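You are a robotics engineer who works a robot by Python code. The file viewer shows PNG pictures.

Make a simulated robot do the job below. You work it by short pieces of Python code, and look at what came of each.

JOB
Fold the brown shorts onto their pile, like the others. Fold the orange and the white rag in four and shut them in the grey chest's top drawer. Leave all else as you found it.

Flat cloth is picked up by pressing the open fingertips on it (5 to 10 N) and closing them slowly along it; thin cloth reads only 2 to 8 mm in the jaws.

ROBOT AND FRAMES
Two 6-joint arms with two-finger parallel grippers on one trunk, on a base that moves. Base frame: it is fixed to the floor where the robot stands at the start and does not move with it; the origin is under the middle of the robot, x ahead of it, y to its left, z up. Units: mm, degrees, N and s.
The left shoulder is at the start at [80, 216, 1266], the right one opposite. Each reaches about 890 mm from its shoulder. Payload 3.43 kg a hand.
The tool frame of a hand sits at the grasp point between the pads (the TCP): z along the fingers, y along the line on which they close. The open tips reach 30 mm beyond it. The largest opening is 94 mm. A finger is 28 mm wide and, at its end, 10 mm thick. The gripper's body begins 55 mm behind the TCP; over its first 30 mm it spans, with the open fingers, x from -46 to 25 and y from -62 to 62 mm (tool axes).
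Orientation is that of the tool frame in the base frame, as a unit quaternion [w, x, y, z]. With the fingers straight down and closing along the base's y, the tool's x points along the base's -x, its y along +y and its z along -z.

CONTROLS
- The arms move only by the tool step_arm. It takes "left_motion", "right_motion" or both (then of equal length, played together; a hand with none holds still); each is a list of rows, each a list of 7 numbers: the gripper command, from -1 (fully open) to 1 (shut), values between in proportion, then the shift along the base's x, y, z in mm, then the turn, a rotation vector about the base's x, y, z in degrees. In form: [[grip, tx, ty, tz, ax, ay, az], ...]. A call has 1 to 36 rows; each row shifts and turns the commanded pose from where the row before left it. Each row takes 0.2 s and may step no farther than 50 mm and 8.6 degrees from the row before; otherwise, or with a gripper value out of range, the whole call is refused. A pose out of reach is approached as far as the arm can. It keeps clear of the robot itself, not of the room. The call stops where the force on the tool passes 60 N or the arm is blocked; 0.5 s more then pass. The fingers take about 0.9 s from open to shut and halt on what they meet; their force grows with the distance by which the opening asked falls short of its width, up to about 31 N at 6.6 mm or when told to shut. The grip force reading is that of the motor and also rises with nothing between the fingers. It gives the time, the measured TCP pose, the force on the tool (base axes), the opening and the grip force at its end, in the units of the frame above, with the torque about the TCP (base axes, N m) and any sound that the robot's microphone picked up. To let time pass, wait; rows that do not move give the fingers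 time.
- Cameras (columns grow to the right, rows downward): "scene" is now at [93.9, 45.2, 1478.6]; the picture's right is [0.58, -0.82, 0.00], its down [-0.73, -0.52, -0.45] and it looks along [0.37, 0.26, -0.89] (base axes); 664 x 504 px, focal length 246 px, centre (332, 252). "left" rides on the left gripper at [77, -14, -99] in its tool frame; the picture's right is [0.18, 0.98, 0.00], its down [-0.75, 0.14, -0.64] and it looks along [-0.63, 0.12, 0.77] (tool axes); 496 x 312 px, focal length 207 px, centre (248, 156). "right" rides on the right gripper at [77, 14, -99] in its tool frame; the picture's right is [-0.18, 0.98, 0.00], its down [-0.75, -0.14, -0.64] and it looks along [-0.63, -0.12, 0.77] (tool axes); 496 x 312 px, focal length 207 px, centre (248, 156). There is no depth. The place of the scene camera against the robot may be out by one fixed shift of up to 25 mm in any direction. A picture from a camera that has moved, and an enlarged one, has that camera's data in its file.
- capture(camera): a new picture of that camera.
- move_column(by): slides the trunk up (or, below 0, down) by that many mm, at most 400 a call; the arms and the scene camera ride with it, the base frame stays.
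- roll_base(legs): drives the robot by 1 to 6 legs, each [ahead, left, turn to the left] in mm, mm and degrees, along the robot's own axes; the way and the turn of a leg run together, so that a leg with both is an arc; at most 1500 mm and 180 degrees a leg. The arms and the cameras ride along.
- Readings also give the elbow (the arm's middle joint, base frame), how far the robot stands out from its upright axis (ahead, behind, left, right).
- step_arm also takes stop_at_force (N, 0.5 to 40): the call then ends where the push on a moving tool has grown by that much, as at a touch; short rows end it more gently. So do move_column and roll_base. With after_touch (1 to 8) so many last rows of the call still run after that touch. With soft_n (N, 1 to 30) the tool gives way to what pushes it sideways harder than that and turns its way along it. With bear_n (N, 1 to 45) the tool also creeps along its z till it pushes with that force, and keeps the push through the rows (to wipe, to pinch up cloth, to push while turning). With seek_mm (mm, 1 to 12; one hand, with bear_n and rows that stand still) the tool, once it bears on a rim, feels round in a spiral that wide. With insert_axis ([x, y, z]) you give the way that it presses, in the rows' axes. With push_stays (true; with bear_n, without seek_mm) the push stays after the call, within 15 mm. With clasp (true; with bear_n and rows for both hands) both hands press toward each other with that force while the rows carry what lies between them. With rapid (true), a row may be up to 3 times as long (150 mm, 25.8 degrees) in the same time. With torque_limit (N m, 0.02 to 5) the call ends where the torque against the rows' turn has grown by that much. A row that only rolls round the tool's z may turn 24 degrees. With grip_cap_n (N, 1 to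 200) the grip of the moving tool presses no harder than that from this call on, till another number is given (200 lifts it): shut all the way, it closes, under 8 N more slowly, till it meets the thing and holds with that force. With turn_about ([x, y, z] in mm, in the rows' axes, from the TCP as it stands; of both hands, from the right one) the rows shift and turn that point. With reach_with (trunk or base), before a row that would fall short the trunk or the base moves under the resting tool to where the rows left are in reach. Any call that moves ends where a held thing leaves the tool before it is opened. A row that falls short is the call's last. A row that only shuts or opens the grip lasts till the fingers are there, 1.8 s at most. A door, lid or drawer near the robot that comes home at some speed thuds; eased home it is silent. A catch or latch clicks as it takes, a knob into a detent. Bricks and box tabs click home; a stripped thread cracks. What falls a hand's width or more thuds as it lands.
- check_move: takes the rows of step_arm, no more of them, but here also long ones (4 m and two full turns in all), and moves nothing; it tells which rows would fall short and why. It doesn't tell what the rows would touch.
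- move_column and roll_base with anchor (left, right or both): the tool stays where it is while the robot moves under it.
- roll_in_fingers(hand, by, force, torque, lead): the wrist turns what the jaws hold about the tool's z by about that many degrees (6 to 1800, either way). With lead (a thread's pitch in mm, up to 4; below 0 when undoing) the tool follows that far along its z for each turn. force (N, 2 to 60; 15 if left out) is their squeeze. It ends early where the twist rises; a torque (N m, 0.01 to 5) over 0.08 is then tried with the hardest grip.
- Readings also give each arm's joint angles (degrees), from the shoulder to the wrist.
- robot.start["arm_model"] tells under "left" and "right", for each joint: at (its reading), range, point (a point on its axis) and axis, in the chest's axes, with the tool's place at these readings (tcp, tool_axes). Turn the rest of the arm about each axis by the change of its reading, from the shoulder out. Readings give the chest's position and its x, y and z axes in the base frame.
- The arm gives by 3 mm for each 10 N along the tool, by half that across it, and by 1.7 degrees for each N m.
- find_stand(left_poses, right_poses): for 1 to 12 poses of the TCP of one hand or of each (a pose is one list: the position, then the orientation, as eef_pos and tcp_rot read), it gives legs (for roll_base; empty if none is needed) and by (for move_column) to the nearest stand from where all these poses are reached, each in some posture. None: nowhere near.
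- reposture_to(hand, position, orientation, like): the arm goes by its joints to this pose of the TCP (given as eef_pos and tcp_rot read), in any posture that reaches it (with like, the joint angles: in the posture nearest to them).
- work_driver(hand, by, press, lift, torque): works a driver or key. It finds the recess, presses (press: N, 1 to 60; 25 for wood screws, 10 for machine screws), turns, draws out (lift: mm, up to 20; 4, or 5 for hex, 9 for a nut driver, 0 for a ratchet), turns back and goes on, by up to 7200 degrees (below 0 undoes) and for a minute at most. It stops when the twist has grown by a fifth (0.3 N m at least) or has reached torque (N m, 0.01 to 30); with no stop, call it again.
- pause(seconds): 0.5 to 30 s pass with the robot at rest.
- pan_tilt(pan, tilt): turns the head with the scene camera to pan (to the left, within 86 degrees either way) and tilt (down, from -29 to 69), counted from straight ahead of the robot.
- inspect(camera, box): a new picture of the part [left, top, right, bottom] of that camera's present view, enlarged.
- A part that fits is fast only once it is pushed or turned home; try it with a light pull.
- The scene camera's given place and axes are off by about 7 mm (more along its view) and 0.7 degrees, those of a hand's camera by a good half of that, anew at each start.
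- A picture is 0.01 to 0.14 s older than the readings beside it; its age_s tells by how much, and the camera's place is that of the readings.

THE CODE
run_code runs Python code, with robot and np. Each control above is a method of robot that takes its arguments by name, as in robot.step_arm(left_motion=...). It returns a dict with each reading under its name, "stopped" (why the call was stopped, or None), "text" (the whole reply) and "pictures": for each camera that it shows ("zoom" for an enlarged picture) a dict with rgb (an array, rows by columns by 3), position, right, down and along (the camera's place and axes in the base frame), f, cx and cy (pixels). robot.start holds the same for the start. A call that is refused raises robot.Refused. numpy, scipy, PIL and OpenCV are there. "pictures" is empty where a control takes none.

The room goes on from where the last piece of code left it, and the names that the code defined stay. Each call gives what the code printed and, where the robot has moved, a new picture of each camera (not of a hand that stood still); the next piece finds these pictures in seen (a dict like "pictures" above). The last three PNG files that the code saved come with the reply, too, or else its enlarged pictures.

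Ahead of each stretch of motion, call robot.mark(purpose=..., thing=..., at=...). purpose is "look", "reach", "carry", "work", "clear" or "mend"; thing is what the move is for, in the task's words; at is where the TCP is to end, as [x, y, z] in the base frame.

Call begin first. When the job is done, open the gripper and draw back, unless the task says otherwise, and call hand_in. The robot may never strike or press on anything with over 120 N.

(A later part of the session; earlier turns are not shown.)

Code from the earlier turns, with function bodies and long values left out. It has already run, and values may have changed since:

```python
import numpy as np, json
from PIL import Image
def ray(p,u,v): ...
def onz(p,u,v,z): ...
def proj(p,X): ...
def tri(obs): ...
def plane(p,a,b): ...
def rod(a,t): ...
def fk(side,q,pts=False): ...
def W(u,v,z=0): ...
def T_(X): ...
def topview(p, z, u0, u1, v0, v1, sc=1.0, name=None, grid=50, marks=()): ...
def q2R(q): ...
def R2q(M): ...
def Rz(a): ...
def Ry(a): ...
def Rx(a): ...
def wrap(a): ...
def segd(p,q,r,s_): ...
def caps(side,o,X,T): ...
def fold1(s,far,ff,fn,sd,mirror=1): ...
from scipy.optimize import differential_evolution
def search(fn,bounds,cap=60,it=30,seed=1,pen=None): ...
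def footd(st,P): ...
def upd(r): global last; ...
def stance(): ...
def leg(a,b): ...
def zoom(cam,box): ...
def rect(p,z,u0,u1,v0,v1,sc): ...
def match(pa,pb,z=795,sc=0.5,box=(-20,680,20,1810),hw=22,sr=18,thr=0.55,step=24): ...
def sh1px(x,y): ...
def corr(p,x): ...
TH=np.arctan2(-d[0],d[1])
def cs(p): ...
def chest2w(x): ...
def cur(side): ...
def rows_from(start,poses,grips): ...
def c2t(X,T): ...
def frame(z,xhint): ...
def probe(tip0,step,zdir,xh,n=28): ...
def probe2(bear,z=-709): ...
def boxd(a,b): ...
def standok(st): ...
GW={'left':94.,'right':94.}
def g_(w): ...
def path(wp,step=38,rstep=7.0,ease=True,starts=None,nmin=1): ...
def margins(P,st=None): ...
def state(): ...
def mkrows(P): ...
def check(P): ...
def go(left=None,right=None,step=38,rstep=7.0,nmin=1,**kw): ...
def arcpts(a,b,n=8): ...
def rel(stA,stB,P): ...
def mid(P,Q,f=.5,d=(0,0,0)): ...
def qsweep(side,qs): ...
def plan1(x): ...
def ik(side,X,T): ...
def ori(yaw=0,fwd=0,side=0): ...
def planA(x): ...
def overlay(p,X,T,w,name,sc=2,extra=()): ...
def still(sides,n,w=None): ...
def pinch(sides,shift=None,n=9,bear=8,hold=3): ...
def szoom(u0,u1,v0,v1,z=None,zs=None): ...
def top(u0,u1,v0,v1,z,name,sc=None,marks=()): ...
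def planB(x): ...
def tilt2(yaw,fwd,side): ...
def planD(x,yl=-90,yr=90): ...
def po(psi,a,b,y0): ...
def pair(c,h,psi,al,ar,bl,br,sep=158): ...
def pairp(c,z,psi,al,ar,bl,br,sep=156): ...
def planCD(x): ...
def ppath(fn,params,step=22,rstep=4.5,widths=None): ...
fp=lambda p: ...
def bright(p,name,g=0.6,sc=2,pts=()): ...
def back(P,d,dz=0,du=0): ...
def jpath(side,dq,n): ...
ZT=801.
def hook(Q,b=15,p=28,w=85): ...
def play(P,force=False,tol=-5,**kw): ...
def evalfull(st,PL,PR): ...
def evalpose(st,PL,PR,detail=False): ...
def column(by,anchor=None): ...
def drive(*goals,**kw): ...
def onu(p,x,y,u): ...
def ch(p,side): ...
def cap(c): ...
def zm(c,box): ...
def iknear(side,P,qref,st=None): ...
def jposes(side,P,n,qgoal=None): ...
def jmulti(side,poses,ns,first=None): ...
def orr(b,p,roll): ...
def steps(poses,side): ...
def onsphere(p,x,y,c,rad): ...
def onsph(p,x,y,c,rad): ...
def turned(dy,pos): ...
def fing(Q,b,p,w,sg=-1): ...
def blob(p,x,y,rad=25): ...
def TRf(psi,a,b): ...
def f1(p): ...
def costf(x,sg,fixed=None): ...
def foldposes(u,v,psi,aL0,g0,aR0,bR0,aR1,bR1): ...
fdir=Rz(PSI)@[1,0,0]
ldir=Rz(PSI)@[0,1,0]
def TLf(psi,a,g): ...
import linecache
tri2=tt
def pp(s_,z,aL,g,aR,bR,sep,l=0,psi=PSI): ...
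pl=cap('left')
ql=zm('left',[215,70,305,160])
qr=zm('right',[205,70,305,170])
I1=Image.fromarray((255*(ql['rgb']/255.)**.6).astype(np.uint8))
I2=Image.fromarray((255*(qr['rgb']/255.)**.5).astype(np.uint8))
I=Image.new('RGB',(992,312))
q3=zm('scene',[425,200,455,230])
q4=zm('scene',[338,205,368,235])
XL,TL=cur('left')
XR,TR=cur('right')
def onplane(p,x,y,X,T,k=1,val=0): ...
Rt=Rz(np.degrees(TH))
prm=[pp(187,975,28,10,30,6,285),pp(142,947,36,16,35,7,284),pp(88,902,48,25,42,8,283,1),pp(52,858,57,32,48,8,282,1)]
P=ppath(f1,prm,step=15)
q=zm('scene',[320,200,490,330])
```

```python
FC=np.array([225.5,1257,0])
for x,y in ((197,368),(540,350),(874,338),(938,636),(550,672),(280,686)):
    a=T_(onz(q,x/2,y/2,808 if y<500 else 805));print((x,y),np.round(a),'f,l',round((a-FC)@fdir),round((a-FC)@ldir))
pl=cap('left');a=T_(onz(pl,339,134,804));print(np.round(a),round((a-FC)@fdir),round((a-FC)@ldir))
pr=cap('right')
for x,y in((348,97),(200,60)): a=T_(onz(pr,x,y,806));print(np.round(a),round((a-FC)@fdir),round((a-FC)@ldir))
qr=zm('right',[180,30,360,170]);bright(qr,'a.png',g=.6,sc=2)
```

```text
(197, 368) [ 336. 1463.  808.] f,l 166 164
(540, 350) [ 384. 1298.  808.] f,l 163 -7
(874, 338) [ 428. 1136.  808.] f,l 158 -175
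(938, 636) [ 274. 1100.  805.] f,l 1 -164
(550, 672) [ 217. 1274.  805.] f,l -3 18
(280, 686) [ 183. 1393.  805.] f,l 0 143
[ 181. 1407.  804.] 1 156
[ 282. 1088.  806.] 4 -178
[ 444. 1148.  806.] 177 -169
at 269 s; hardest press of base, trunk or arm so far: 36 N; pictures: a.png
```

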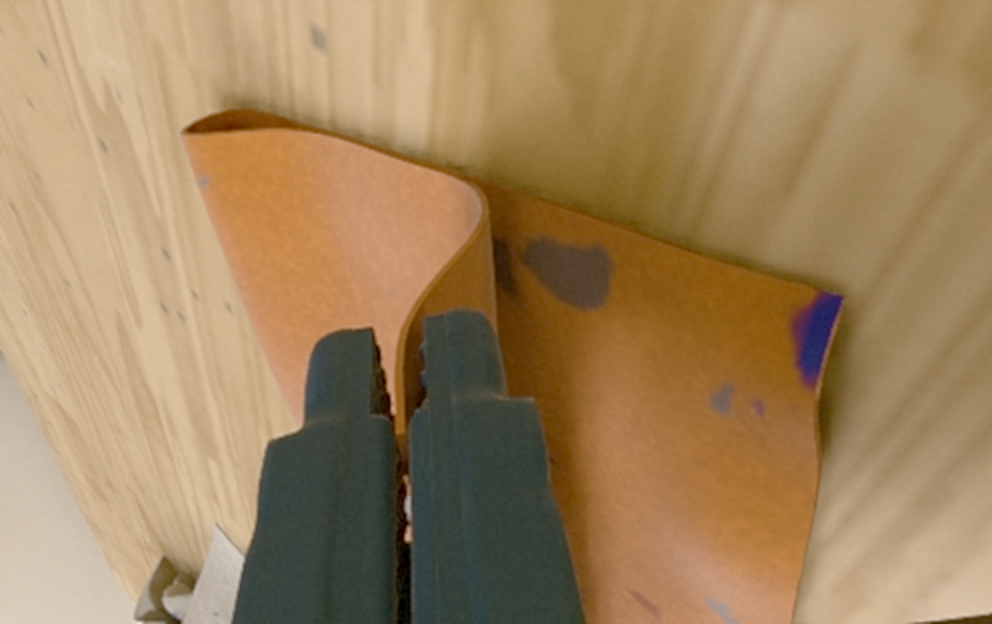

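```python
prm=[pp(52,858,57,32,48,8,282,1),pp(36,842,60,34,50,8,282,1),pp(27,829,61,35,51,8,282,1)]
P=ppath(f1,prm,step=11);print(len(P['left'][0]),margins(P))
robot.mark(purpose='work',thing='orange rag',at=list(W(*P['right'][0][-1][0])))
r=play(P,hold=1);state()
q=zm('scene',[320,200,490,330]);bright(q,'a.png',g=0.9,sc=2)
qr=zm('right',[180,30,360,170]);bright(qr,'b.png',g=.6,sc=2)
```

```text
5 [(40, 'leftbody'), (39, 'leftbody'), (38, 'rightlim'), (37, 'rightlim'), (37, 'rightlim')]
{"left joints allow a turn about the tool's z of": [230.0, -100.0], "right joints allow a turn about the tool's z of": [330.0, -10.0], 'hardest press of base, trunk or arm so far': '36 N', 'stops so far': 1}
left X [ 186.8 1400.1  848.8] z [0.49, -0.56, -0.67] y [-0.6, 0.34, -0.72] F [1.4, 3.2, 3.0] w 1.9 gf 30.8 q [-22. -14.   0.  99.  28. -44.  64.]
right X [ 279.2 1095.8  837.5] z [0.7, 0.36, -0.62] y [-0.6, -0.18, -0.78] F [-2.0, -0.8, -0.4] w 6.2 gf 8.0 q [  29.   -2.    0.   84.   50.  -59. -158.]
at 270 s; hardest press of base, trunk or arm so far: 36 N; pictures: scene, right, left, a.png, b.png
```

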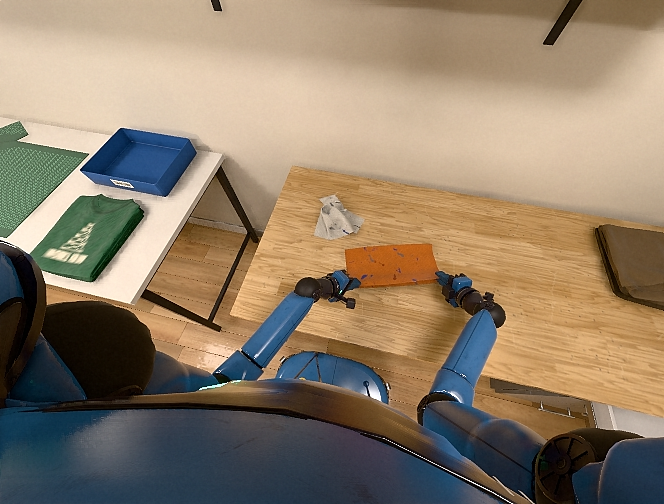

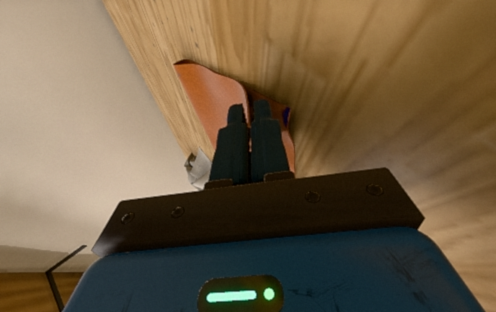

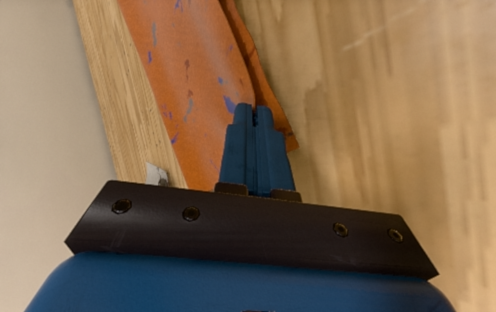

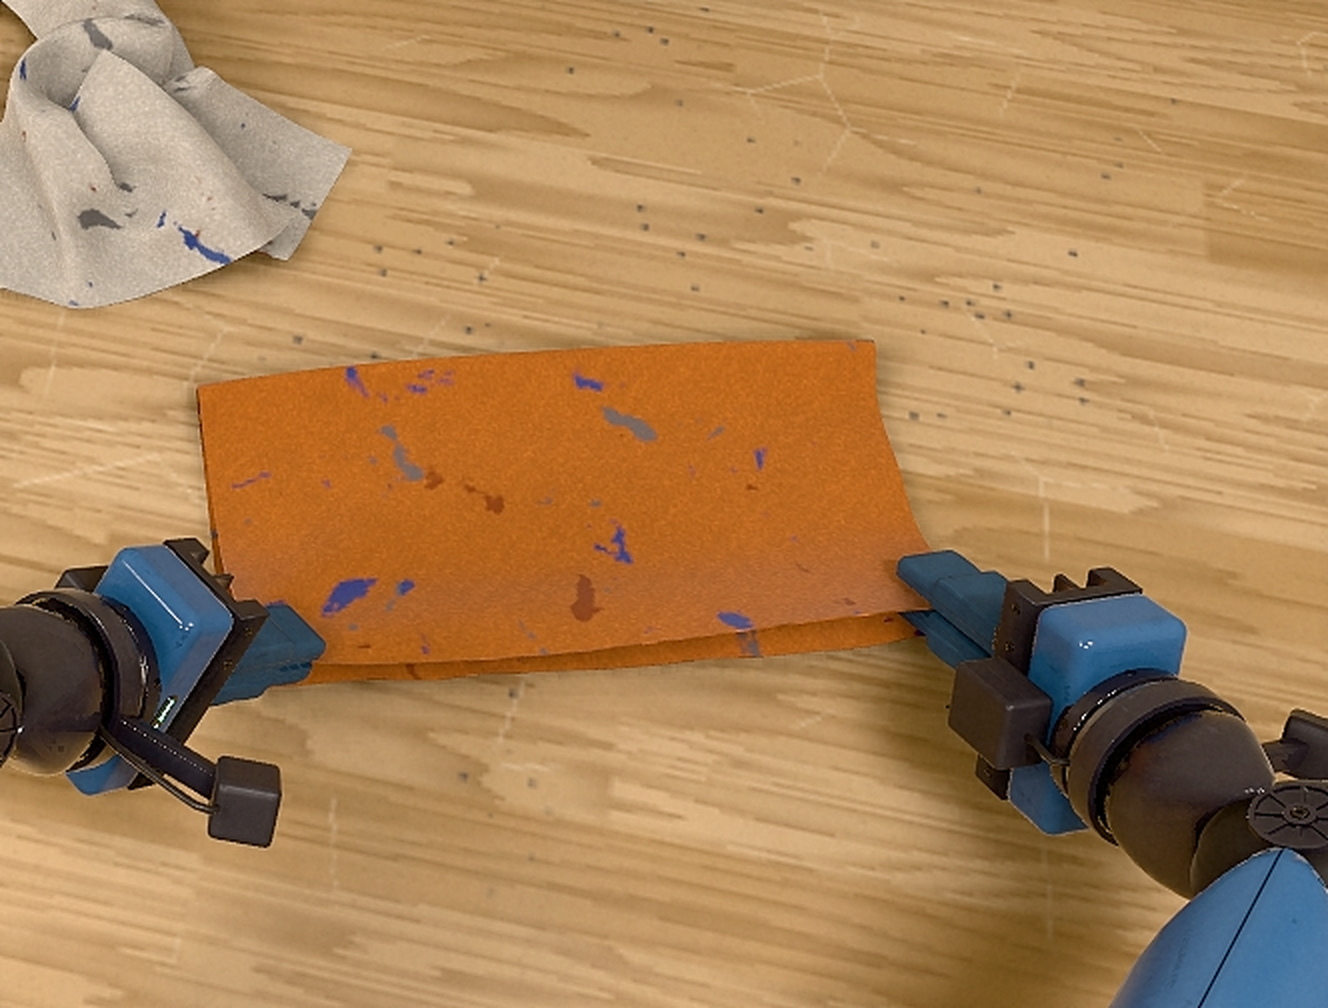

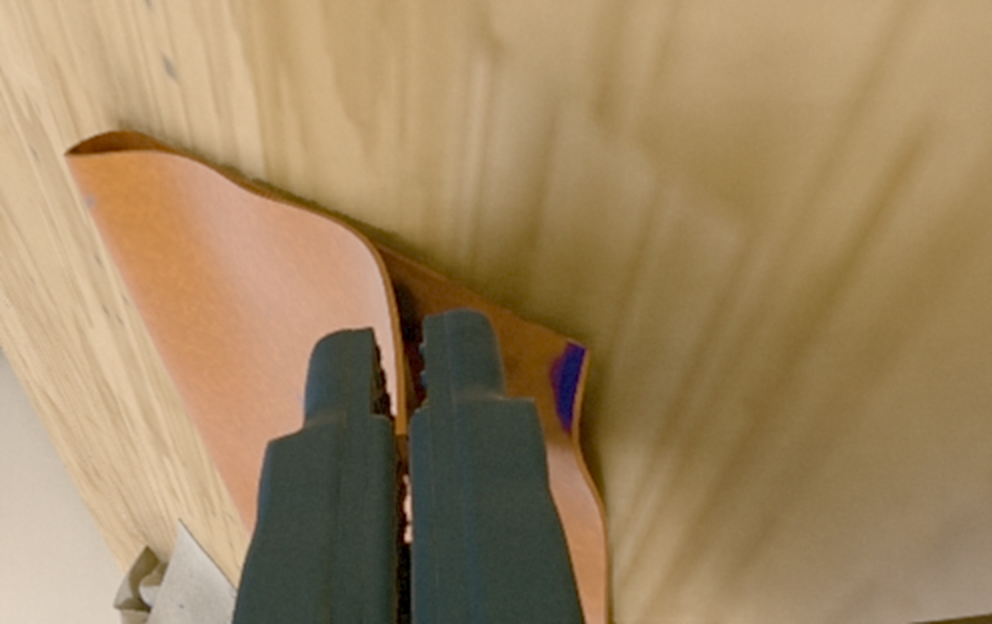

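```python
XL,TL=cur('left');XR,TR=cur('right')
L1=XL+5*fdir-7*TL[:,1];R1=XR+3*fdir-6*TR[:,1]
L2=L1-48*TL[:,2]+[0,0,4];R2=R1-40*TR[:,2]+[0,0,4]
L3=L2+[5,15,45];R3=R2+[-5,-10,50]
robot.mark(purpose='clear',thing='orange rag',at=list(W(*R3)))
P1=path({'left':[(L1,TL,24)],'right':[(R1,TR,24)]},nmin=3)
GW['left']=GW['right']=24
P2=path({'left':[(L2,TL,26),(L3,TL,40)],'right':[(R2,TR,26),(R3,TR,40)]},step=16,starts={'left':(L1,TL),'right':(R1,TR)})
GW['left']=GW['right']=0
P={s_:(P1[s_][0]+[P1[s_][0][-1]]+P2[s_][0],np.r_[[24]*4,P2[s_][1]]) for s_ in P1}
print(margins(P))
r=play(P);state()
q=zm('scene',[320,200,490,330]);bright(q,'a.png',g=0.9,sc=2)
```

```text
[(37, 'rightlim'), (38, 'rightlim'), (38, 'leftbody'), (38, 'leftbody'), (36, 'rightlim'), (31, 'rightlim'), (28, 'rightlim'), (27, 'rightlim'), (26, 'rightlim'), (26, 'rightlim'), (27, 'rightlim')]
{"left joints allow a turn about the tool's z of": [230.0, -100.0], "right joints allow a turn about the tool's z of": [320.0, -20.0], 'hardest press of base, trunk or arm so far': '36 N', 'stops so far': 1}
left X [ 177.7 1441.8  935.9] z [0.49, -0.56, -0.67] y [-0.6, 0.34, -0.72] F [-0.2, 2.6, 1.9] w 40.9 gf 0.0 q [-14. -18.   0. 119.  29. -61.  64.]
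right X [ 252.6 1073.3  921. ] z [0.7, 0.36, -0.62] y [-0.6, -0.18, -0.78] F [-1.0, -0.3, 0.7] w 40.3 gf 0.0 q [  35.   -5.    0.  102.   46.  -73. -150.]
at 273 s; hardest press of base, trunk or arm so far: 36 N; pictures: scene, right, left, a.png
```

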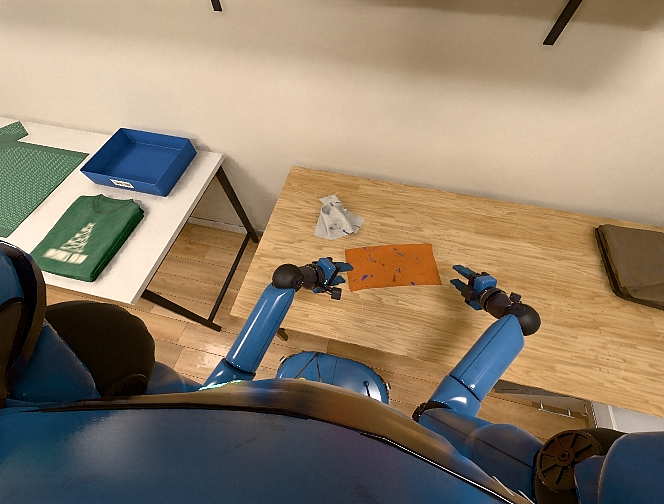

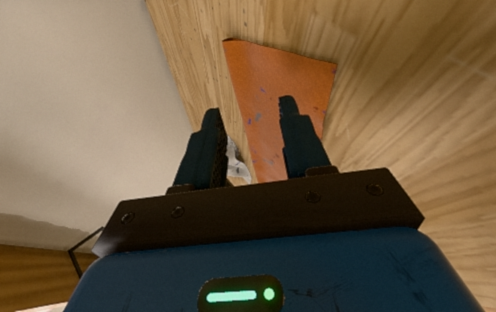

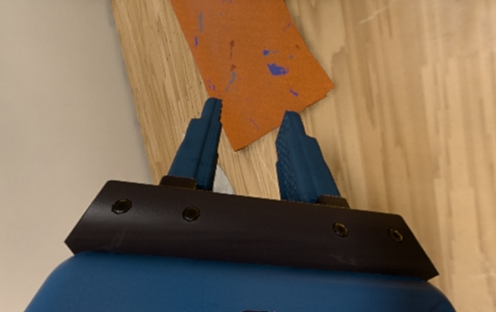

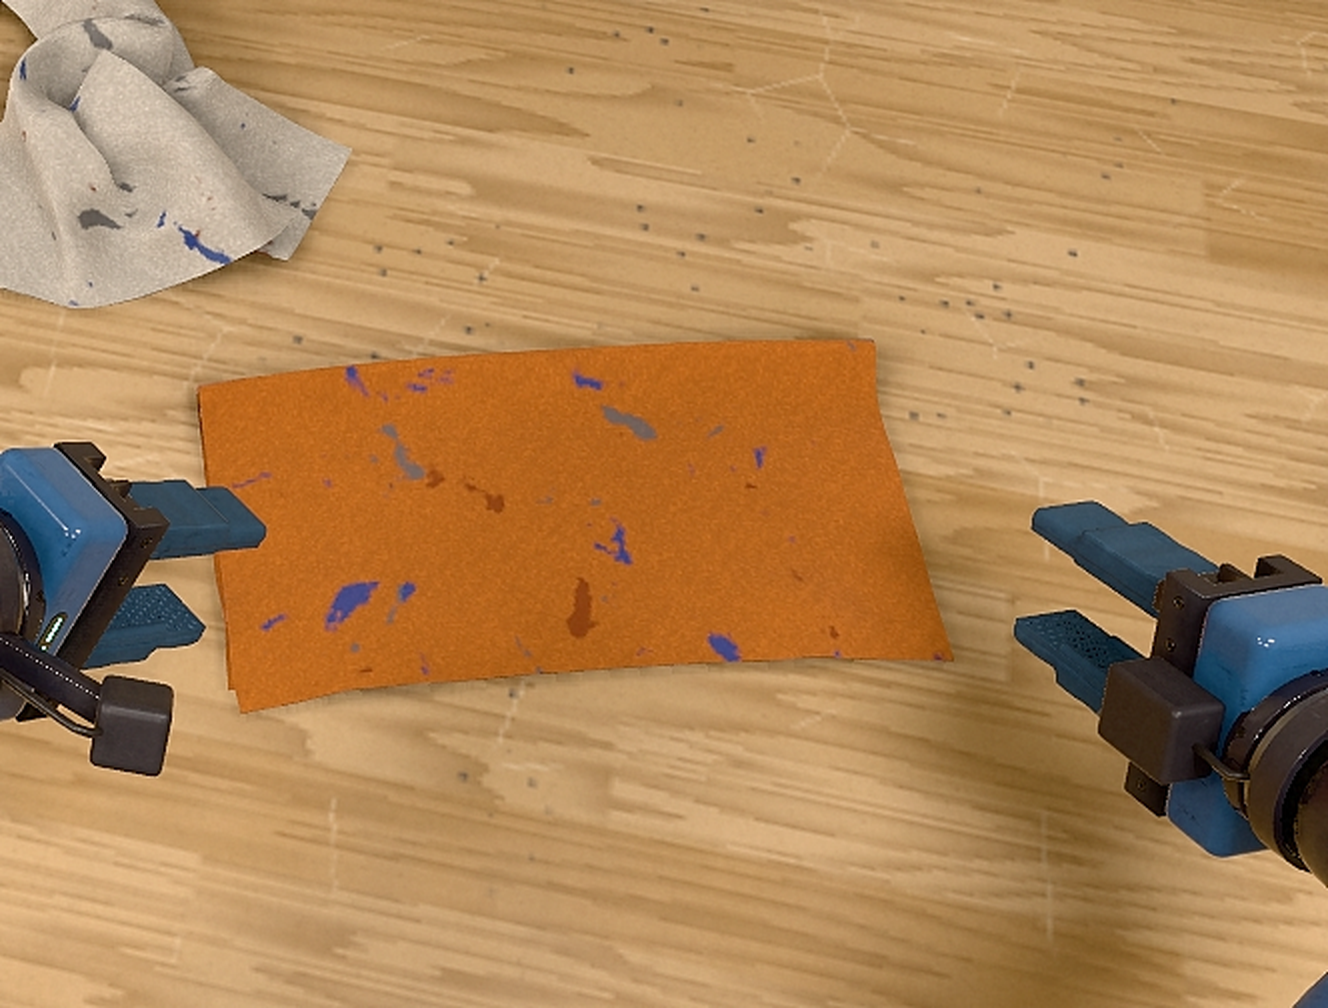

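```python
cn=[T_(onz(q,x/2,y/2,807)) for x,y in ((198,386),(875,340),(950,650),(238,700))]
for a in cn: print(np.round(a))
mf=T_(onz(q,548/2,350/2,810));mn=T_(onz(q,595/2,668/2,807));print('mid far/near',mf,mn)
mfar=(cn[0]+cn[1])/2;mnear=(cn[2]+cn[3])/2;print(mfar,mnear)
ang=lambda d: np.degrees(np.arctan2(d[1],d[0]))
print(ang(cn[0]-cn[3]),ang(cn[1]-cn[2]),ang(mfar-mnear),ang(cn[0]-cn[1])-90,ang(cn[3]-cn[2])-90,np.linalg.norm(cn[0]-cn[1]),np.linalg.norm(cn[2]-cn[3]),np.linalg.norm(mf-mn))
cc=(mfar+mnear)/2+2*fdir;psi2=ang(mfar-mnear)-90
for zt in (1330,1300,1270,1240):
    def cost(x):
        s=np.array([-235.7,1400.6,-.2,zt])
        return -min(evalpose(s,*pairp(cc[:2],ZT+9,psi2,*x[:4],112)),40)+.5*(abs(x[0])+abs(x[1]))+.3*(abs(x[2])+abs(x[3]))
    res=differential_evolution(cost,[(-10,10),(-10,10),(-28,0),(0,28)],maxiter=15,popsize=8,seed=1,polish=False)
    x=res.x;print(zt,np.round(x),evalfull(np.array([-235.7,1400.6,-.2,zt]),*pairp(cc[:2],ZT+9,psi2,*x[:4],112)))
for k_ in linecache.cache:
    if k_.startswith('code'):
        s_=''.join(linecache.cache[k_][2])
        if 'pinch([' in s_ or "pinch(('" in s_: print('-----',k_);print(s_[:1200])
```

```text
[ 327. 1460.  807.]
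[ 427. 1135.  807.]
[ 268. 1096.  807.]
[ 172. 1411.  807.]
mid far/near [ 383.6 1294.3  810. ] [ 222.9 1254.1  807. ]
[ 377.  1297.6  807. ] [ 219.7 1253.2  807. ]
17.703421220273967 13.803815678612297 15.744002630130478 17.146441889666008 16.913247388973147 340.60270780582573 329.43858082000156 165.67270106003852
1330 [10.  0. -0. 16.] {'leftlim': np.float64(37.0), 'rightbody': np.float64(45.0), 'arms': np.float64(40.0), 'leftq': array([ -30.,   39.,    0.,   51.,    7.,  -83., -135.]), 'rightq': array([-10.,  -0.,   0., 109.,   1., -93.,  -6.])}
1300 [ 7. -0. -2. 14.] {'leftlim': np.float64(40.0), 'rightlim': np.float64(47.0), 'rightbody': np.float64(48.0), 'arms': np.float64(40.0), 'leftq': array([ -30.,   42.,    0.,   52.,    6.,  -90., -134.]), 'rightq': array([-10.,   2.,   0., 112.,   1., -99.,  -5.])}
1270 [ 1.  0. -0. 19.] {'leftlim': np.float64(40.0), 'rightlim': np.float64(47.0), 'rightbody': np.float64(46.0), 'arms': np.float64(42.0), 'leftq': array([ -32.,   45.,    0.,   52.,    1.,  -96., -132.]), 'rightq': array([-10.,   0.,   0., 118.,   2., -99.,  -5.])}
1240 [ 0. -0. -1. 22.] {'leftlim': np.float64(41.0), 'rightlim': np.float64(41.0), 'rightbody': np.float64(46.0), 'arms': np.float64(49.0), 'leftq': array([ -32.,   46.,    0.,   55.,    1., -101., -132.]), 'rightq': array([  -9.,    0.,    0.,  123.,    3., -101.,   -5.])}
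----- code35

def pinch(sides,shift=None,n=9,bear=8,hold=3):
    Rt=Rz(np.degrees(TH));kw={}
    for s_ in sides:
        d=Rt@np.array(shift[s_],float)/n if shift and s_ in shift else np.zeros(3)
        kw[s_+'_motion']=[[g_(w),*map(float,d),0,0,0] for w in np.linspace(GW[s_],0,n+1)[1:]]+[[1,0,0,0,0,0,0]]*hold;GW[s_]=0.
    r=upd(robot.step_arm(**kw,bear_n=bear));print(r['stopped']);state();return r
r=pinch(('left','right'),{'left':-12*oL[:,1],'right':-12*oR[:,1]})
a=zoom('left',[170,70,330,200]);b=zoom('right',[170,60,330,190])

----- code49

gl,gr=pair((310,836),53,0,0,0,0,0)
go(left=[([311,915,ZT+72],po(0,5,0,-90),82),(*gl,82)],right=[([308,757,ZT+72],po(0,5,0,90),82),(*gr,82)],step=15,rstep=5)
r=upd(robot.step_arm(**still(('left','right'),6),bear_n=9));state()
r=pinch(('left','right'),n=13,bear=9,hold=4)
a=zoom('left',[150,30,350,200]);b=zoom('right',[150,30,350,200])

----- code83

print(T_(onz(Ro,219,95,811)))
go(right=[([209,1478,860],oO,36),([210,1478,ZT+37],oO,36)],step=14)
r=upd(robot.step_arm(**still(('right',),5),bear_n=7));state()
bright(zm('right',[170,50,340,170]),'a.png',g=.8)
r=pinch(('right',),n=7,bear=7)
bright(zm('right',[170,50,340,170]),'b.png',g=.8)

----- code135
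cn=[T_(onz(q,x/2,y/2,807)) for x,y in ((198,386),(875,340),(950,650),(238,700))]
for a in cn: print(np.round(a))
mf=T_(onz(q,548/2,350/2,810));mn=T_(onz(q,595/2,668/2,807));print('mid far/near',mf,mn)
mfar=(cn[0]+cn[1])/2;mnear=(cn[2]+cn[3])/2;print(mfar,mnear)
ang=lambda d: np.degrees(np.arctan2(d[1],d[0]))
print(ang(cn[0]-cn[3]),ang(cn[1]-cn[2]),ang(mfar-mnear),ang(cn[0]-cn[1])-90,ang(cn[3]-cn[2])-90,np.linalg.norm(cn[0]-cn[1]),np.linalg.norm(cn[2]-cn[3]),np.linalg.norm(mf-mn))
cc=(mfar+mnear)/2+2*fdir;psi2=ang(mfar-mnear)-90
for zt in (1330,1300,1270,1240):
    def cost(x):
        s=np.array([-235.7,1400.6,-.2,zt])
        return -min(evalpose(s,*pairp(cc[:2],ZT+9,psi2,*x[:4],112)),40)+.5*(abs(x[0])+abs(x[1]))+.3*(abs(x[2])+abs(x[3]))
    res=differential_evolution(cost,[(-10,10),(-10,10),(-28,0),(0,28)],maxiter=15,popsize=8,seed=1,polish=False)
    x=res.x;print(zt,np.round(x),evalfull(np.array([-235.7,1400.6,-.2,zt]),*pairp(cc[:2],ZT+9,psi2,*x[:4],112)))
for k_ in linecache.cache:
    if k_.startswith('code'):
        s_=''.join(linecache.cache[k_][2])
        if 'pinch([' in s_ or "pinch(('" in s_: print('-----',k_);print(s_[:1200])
at 273 s; hardest press of base, trunk or arm so far: 36 N; pictures: none, as the robot has not moved
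```

```python
cc=np.array([301.,1275.5]);psi2=16.5-90
DZ=130
GL,GR=pairp(cc,ZT+9,psi2,0,0,-5,13,112)
print(GL[0],GR[0],evalfull(stance()-[0,0,0,DZ],GL,GR))
UL=(GL[0]+[0,0,DZ+28],GL[1]);UR=(GR[0]+[0,0,DZ+28],GR[1])
n=27
pL=jposes('left',UL,n,qgoal=iknear('left',UL,np.array([-32,45,0,52,1,-96,-132])));pR=jposes('right',UR,n,qgoal=iknear('right',UR,np.array([-10,0,0,118,2,-99,-5])))
print(steps(pL,'left'),steps(pR,'right'))
P={'left':(pL,np.linspace(40,52,n)),'right':(pR,np.linspace(40,52,n))}
for s_ in P: P[s_][1][:]=np.where(np.arange(n)<n//2,40,52)
print(margins(P));print(check(P));print([np.round(p[0]).tolist() for p in pL[::4]],[np.round(p[0]).tolist() for p in pR[::4]])
```

```text
[ 356.8 1292.   834.9] [ 241.9 1258.   834.4] {'leftlim': np.float64(21.0), 'rightlim': np.float64(31.0), 'rightbody': np.float64(52.0), 'arms': np.float64(39.0), 'leftq': array([ -31.,   50.,    0.,   41.,    4.,  -94., -132.]), 'rightq': array([ -10.,    4.,    0.,  114.,    2., -105.,   -6.])}
(np.float64(14.0), np.float64(8.6)) (np.float64(9.0), np.float64(4.6))
[(28, 'rightlim'), (29, 'rightlim'), (30, 'rightlim'), (31, 'rightlim'), (32, 'rightlim'), (34, 'rightlim'), (35, 'rightlim'), (36, 'rightlim'), (37, 'rightlim'), (46, 'leftbody'), (53, 'leftbody'), (60, 'rightbody'), (60, 'rightbody'), (60, 'rightbody'), (60, 'rightbody'), (60, 'rightlim'), (56, 'rightlim'), (51, 'rightlim'), (47, 'rightlim'), (43, 'rightlim'), (39, 'rightlim'), (35, 'rightlim'), (30, 'rightlim'), (26, 'rightlim'), (22, 'rightlim'), (18, 'rightlim'), (16, 'rightlim')]
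every row is in reach
[[183.0, 1439.0, 931.0], [222.0, 1417.0, 903.0], [259.0, 1393.0, 889.0], [293.0, 1369.0, 890.0], [321.0, 1344.0, 905.0], [341.0, 1321.0, 933.0], [354.0, 1299.0, 975.0]] [[254.0, 1078.0, 921.0], [259.0, 1113.0, 926.0], [261.0, 1145.0, 932.0], [260.0, 1174.0, 941.0], [257.0, 1200.0, 953.0], [253.0, 1225.0, 968.0], [245.0, 1249.0, 985.0]]
at 273 s; hardest press of base, trunk or arm so far: 36 N; pictures: scene
```

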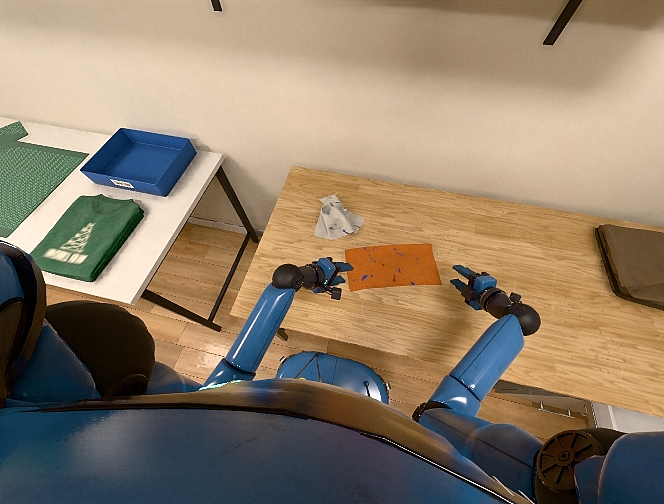

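```python
DZ=135
GL,GR=pairp(cc,ZT+9,psi2,1,0,-2,15,112)
print(GL[0],GR[0],evalfull(stance()-[0,0,0,DZ],GL,GR))
UL=(GL[0]+[0,0,DZ+24],GL[1]);UR=(GR[0]+[0,0,DZ+24],GR[1])
n=29
pL=jposes('left',UL,n,qgoal=iknear('left',UL,np.array([-32,45,0,52,1,-96,-132])));pR=jposes('right',UR,n,qgoal=iknear('right',UR,np.array([-10,0,0,118,2,-99,-5])))
w_=np.ones(n);w_[0]=w_[-1]=.5;fs=np.cumsum(w_)/w_.sum();z0=cur('left')[0][2]
pL=[(np.r_[p[0][:2],z0+(UL[0][2]-z0)*f_],p[1]) for p,f_ in zip(pL,fs)]
print(steps(pL,'left'),steps(pR,'right'))
ws=np.where(np.arange(n)<n//2,40.,52.)
P={'left':(pL,ws),'right':(pR,ws)}
print(min(margins(P)))
robot.mark(purpose='reach',thing='orange rag',at=list(W(*GR[0])))
r=play(P);r=column(-DZ);state()
```

```text
[ 355.4 1292.1  835. ] [ 241.1 1257.8  834.1] {'leftlim': np.float64(34.0), 'rightlim': np.float64(35.0), 'rightbody': np.float64(50.0), 'arms': np.float64(38.0), 'leftq': array([ -31.,   46.,    0.,   49.,    2.,  -95., -132.]), 'rightq': array([ -10.,    3.,    0.,  116.,    2., -103.,   -6.])}
(np.float64(10.0), np.float64(8.0)) (np.float64(9.0), np.float64(4.2))
(21, 'rightlim')
{"left joints allow a turn about the tool's z of": [40.0, -300.0], "right joints allow a turn about the tool's z of": [170.0, -160.0], 'hardest press of base, trunk or arm so far': '36 N', 'stops so far': 1}
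column None [-236.2 1400.7   -0.2 1273.5]
left X [ 355.6 1291.4  860.2] z [-0.03, -0.03, -1.0] y [0.28, -0.96, 0.02] F [2.5, -1.2, -1.5] w 51.8 gf 0.0 q [ -31.   46.    0.   53.    2. -100. -132.]
right X [ 241.6 1258.2  858.9] z [0.25, 0.07, -0.97] y [-0.28, 0.96, 0.0] F [0.6, -1.7, 1.7] w 52.3 gf 0.0 q [ -10.    5.    0.  118.    2. -108.   -6.]
at 281 s; hardest press of base, trunk or arm so far: 36 N; pictures: scene, right, left
```

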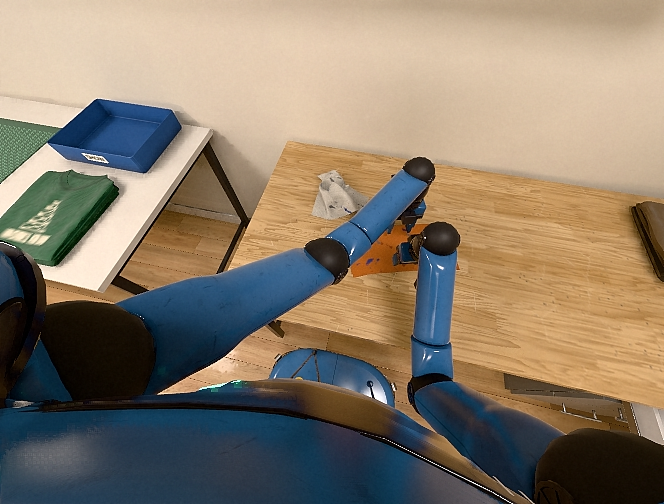

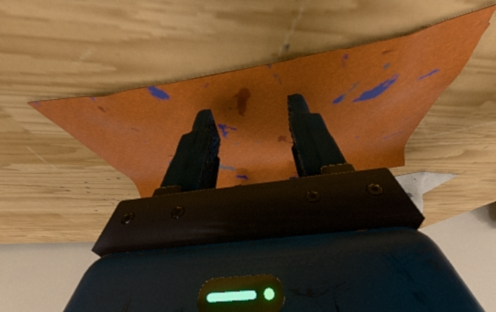

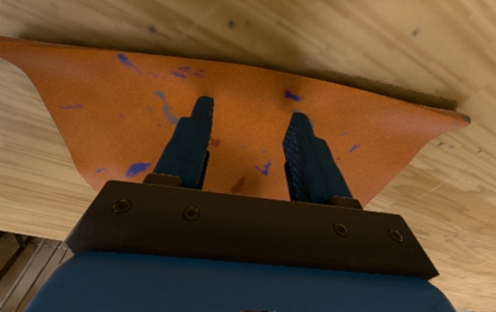

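```python
pl=cap('left');pr=cap('right');c3=np.r_[cc,0]
fl=lambda a:(round((a-c3)@fdir),round((a-c3)@ldir),round(a[2]))
print('right cam',[fl(T_(onz(pr,x,y,808))) for x,y in((29,102),(497,2),(270,63))])
print('left cam',[fl(T_(onz(pl,x,y,z))) for x,y,z in((470,120,815),(470,120,825),(250,65,812),(250,65,820))])
print('tri far right',tri2([(pl,470,120),(q,875/2,340/2)]),'far left',tri2([(pr,403,150),(q,198/2,386/2)]))
XL,TL=cur('left');XR,TR=cur('right');print(fl(XL+30*TL[:,2]),fl(XR+30*TR[:,2]))
bright(pl,'a.png',g=.7,sc=3)
```

```text
right cam [(-89, -160, 808), (-90, 147, 808), (-81, 19, 808)]
left cam [(78, -179, 815), (82, -165, 825), (89, 5, 812), (92, 6, 820)]
tri far right (array([ 425., 1136.,  817.]), [[-7.4, 0.2], [2.6, -3.3]]) far left (array([ 331., 1463.,  792.]), [[-2.1, 2.3], [-2.0, 2.9]])
(56, -1, 830) (-54, 1, 830)
at 281 s; hardest press of base, trunk or arm so far: 36 N; pictures: a.png
```

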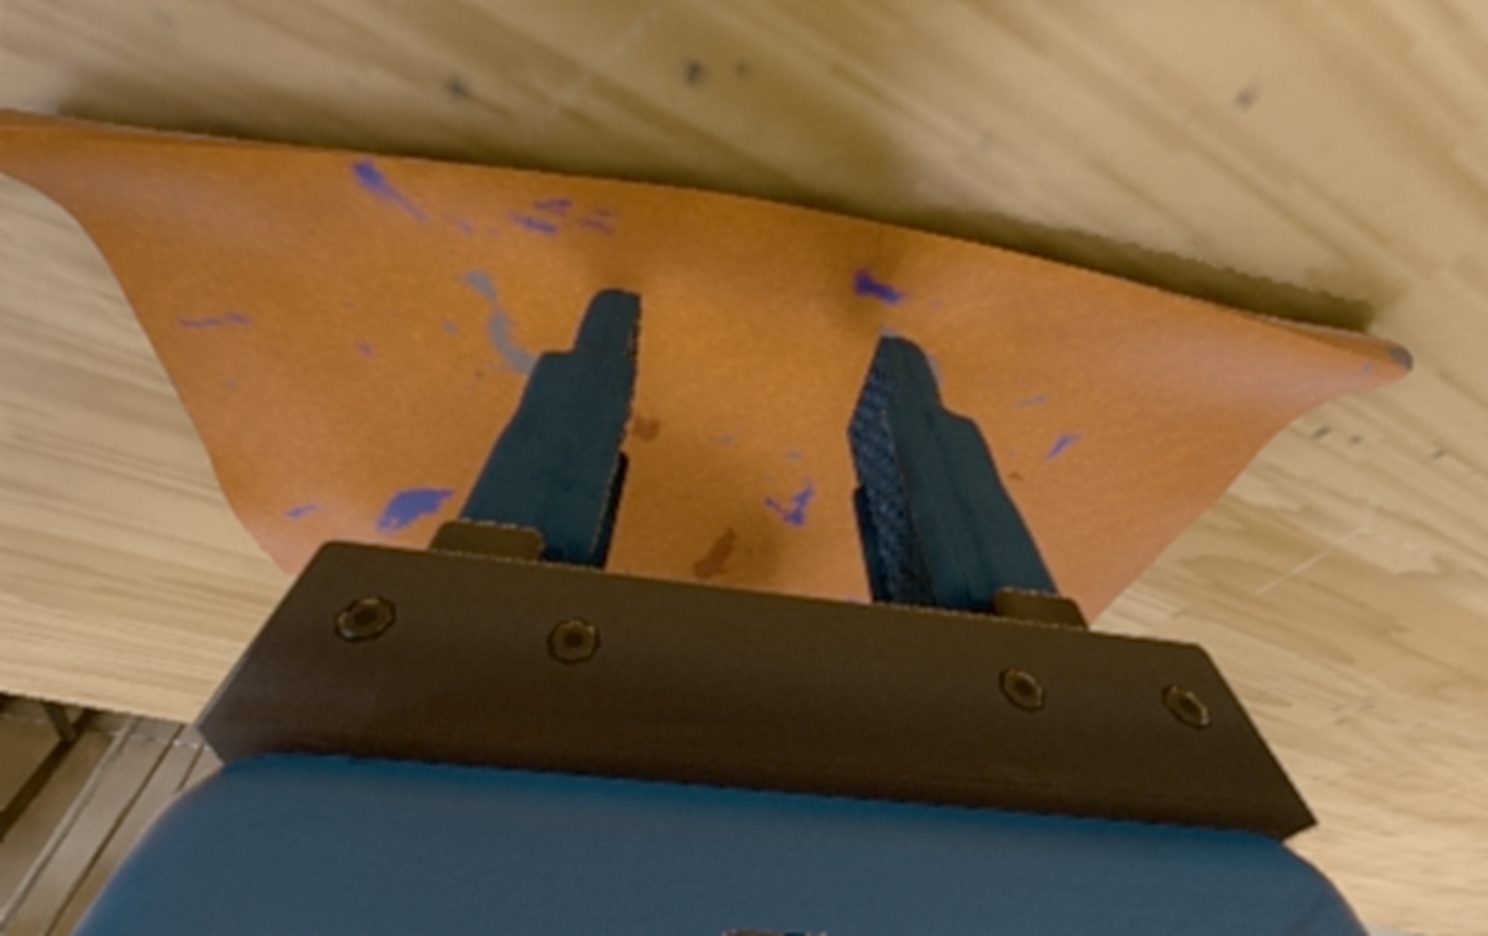

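```python
GL,GR=pairp(cc-2*ldir[:2],ZT+13,psi2,1,0,-2,15,112)
robot.mark(purpose='reach',thing='orange rag',at=list(W(*GR[0])))
go(left=[(*GL,52)],right=[(*GR,52)],step=9)
r=upd(robot.step_arm(**still(('left','right'),5),bear_n=8));state()
r=pinch(('left','right'),n=7,bear=8,hold=4)
```

```text
{"left joints allow a turn about the tool's z of": [40.0, -300.0], "right joints allow a turn about the tool's z of": [170.0, -160.0], 'hardest press of base, trunk or arm so far': '36 N', 'stops so far': 1}
left X [ 355.5 1289.7  832.7] z [-0.02, -0.02, -1.0] y [0.28, -0.96, 0.02] F [3.7, -0.6, 7.2] w 51.8 gf 0.1 q [ -32.   47.    0.   47.    2.  -94. -132.]
right X [ 241.5 1255.8  835.2] z [0.25, 0.07, -0.97] y [-0.29, 0.96, 0.0] F [0.2, -1.3, 8.6] w 52.3 gf 0.1 q [  -9.    3.    0.  115.    2. -104.   -7.]
None
left X [ 356.  1289.5  832.4] z [-0.03, -0.02, -1.0] y [0.29, -0.96, 0.02] F [1.1, -0.2, 7.4] w 5.4 gf 3.6 q [ -32.   47.    0.   47.    2.  -94. -131.]
right X [ 242.3 1256.5  835.3] z [0.25, 0.07, -0.97] y [-0.29, 0.96, -0.01] F [0.8, -1.4, 10.4] w 7.0 gf 6.4 q [ -10.    3.    0.  115.    2. -104.   -7.]
at 293 s; hardest press of base, trunk or arm so far: 36 N; pictures: scene, right, left
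```

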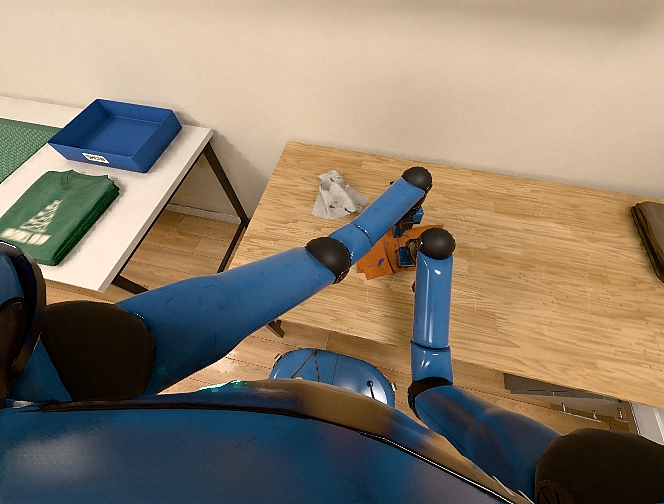

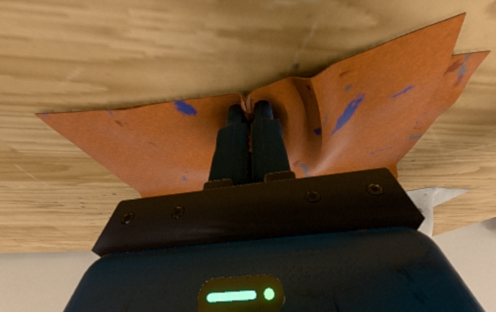

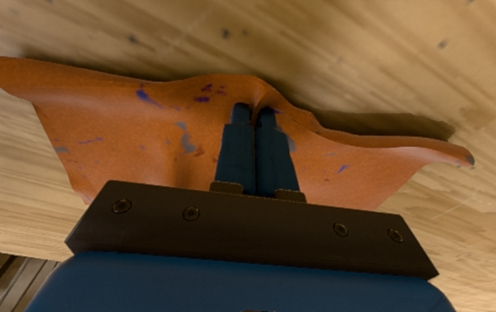

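```python
print(r['text'])
a=zm('left',[150,40,360,170]);b=zm('right',[150,40,360,170]);bright(a,'a.png',g=.65,sc=2);bright(b,'b.png',g=.65,sc=2)
q=zm('scene',[340,200,480,305]);bright(q,'c.png',g=0.9,sc=2)
```

```text
time_s: 292.5
left_eef_pos: [632.4, 1346.1, 832.4]
left_tcp_rot: [0.011, 0.979, 0.204, -0.014]
left_ft_force: [1.1, -0.2, 7.4]
left_mean force: [1.76, -0.38, 7.97]
left_moment: [-0.07, 0.28, -0.31]
left_gripper_width: 5.4
left_finger_force: 3.6
left_joint angles: [-31.7, 47.0, 0.0, 46.6, 2.0, -94.2, -131.4]
left_elbow: [349.0, 1486.0, 1054.0]
right_eef_pos: [523.5, 1299.7, 835.3]
right_tcp_rot: [0.128, -0.202, 0.971, 0.024]
right_ft_force: [0.8, -1.4, 10.4]
right_mean force: [0.97, -1.16, 8.32]
right_moment: [-0.2, -0.13, -0.32]
right_gripper_width: 7.0
right_finger_force: 6.4
right_joint angles: [-9.5, 3.2, 0.0, 115.3, 1.7, -103.6, -6.6]
right_elbow: [191.0, 1196.0, 914.0]
left joints allow a turn about the tool's z of: [40.0, -300.0]
right joints allow a turn about the tool's z of: [170.0, -160.0]
trunk travel left (down, up): [-605.0, 235.0]
robot x, y, heading: [28.3, 1388.4, 6.7]
stands out: [690.0, 380.0, 380.0, 350.0]
chest position: [29.6, 1385.5, 1273.5]
chest axes: [[0.9932, 0.1164, 0.0014], [-0.1164, 0.9932, -0.0003], [-0.0014, 0.0001, 1.0]]
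head pan, tilt: [12.0, 62.0]
hardest press of base, trunk or arm so far: 36 N
stops so far: 1
at 293 s; hardest press of base, trunk or arm so far: 36 N; pictures: a.png, b.png, c.png
```

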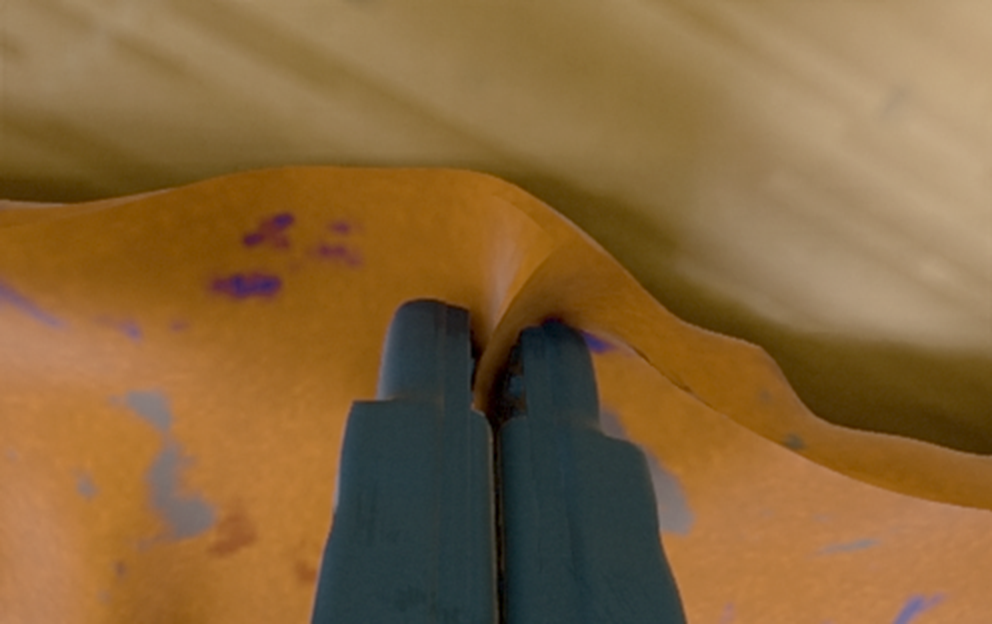

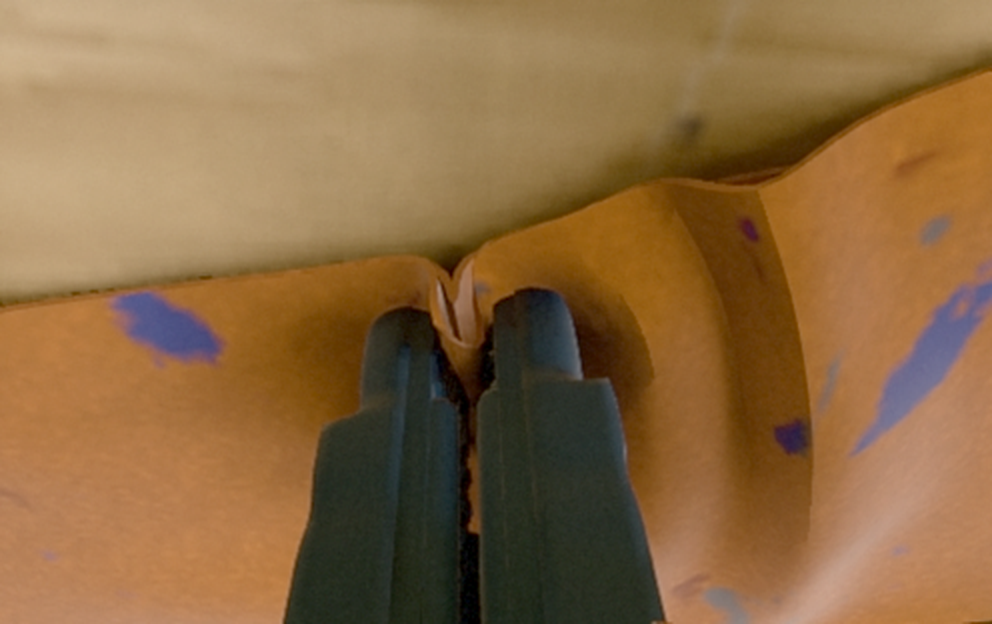

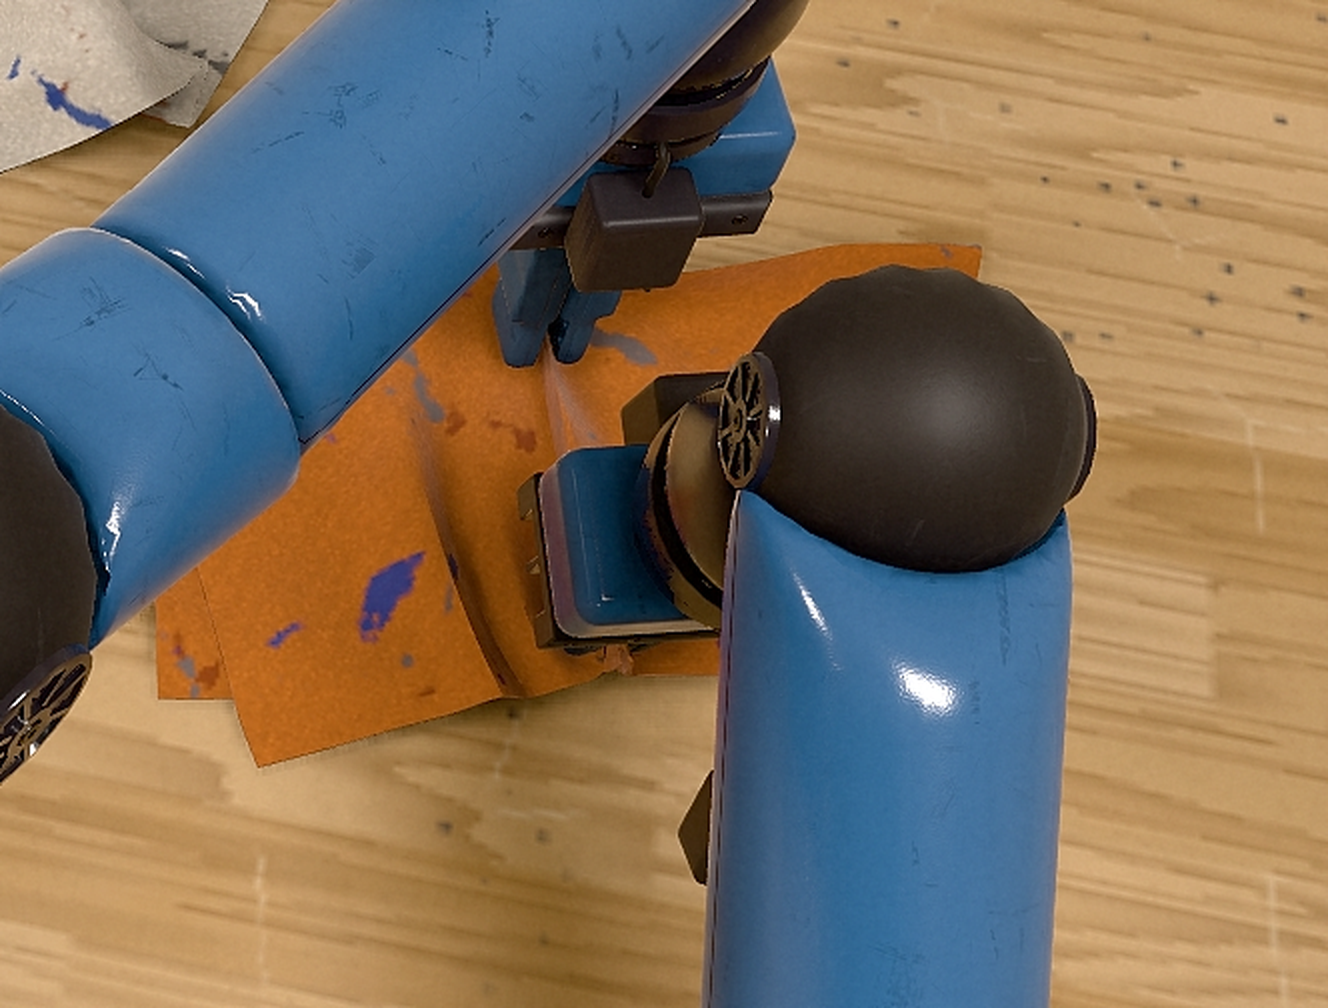

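```python
pl=cap('left');pr=cap('right')
print('right cam',[fl(T_(onz(pr,x,y,807))) for x,y in((36,114),(465,13),(490,52),(245,92))])
print('scene',[fl(T_(onz(q,x/2,y/2,807))) for x,y in((258,767),(160,698),(980,245),(515,698))])
print('before',[fl(a) for a in cn])
bright(pl,'a.png',g=.65,sc=3);bright(pr,'b.png',g=.65,sc=3)
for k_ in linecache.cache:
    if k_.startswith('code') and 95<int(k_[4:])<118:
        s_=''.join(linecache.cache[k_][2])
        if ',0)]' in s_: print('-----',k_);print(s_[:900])
```

```text
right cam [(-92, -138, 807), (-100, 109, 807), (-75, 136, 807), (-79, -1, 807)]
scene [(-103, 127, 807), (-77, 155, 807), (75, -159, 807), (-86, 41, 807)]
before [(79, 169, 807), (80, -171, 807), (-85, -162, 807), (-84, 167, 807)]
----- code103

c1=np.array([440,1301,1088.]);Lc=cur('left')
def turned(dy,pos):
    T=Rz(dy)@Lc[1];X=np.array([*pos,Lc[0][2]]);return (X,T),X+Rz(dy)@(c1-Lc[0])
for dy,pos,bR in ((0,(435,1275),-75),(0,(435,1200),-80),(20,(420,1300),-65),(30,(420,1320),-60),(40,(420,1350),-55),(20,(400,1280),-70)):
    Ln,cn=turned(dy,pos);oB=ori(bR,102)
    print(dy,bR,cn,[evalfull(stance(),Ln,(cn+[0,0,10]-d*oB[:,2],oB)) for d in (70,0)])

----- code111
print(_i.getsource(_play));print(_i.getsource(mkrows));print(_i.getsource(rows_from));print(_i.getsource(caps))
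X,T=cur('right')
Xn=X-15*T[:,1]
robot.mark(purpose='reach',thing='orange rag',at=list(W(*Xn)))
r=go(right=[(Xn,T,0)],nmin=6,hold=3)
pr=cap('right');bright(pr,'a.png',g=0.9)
at 293 s; hardest press of base, trunk or arm so far: 36 N; pictures: a.png, b.png
```

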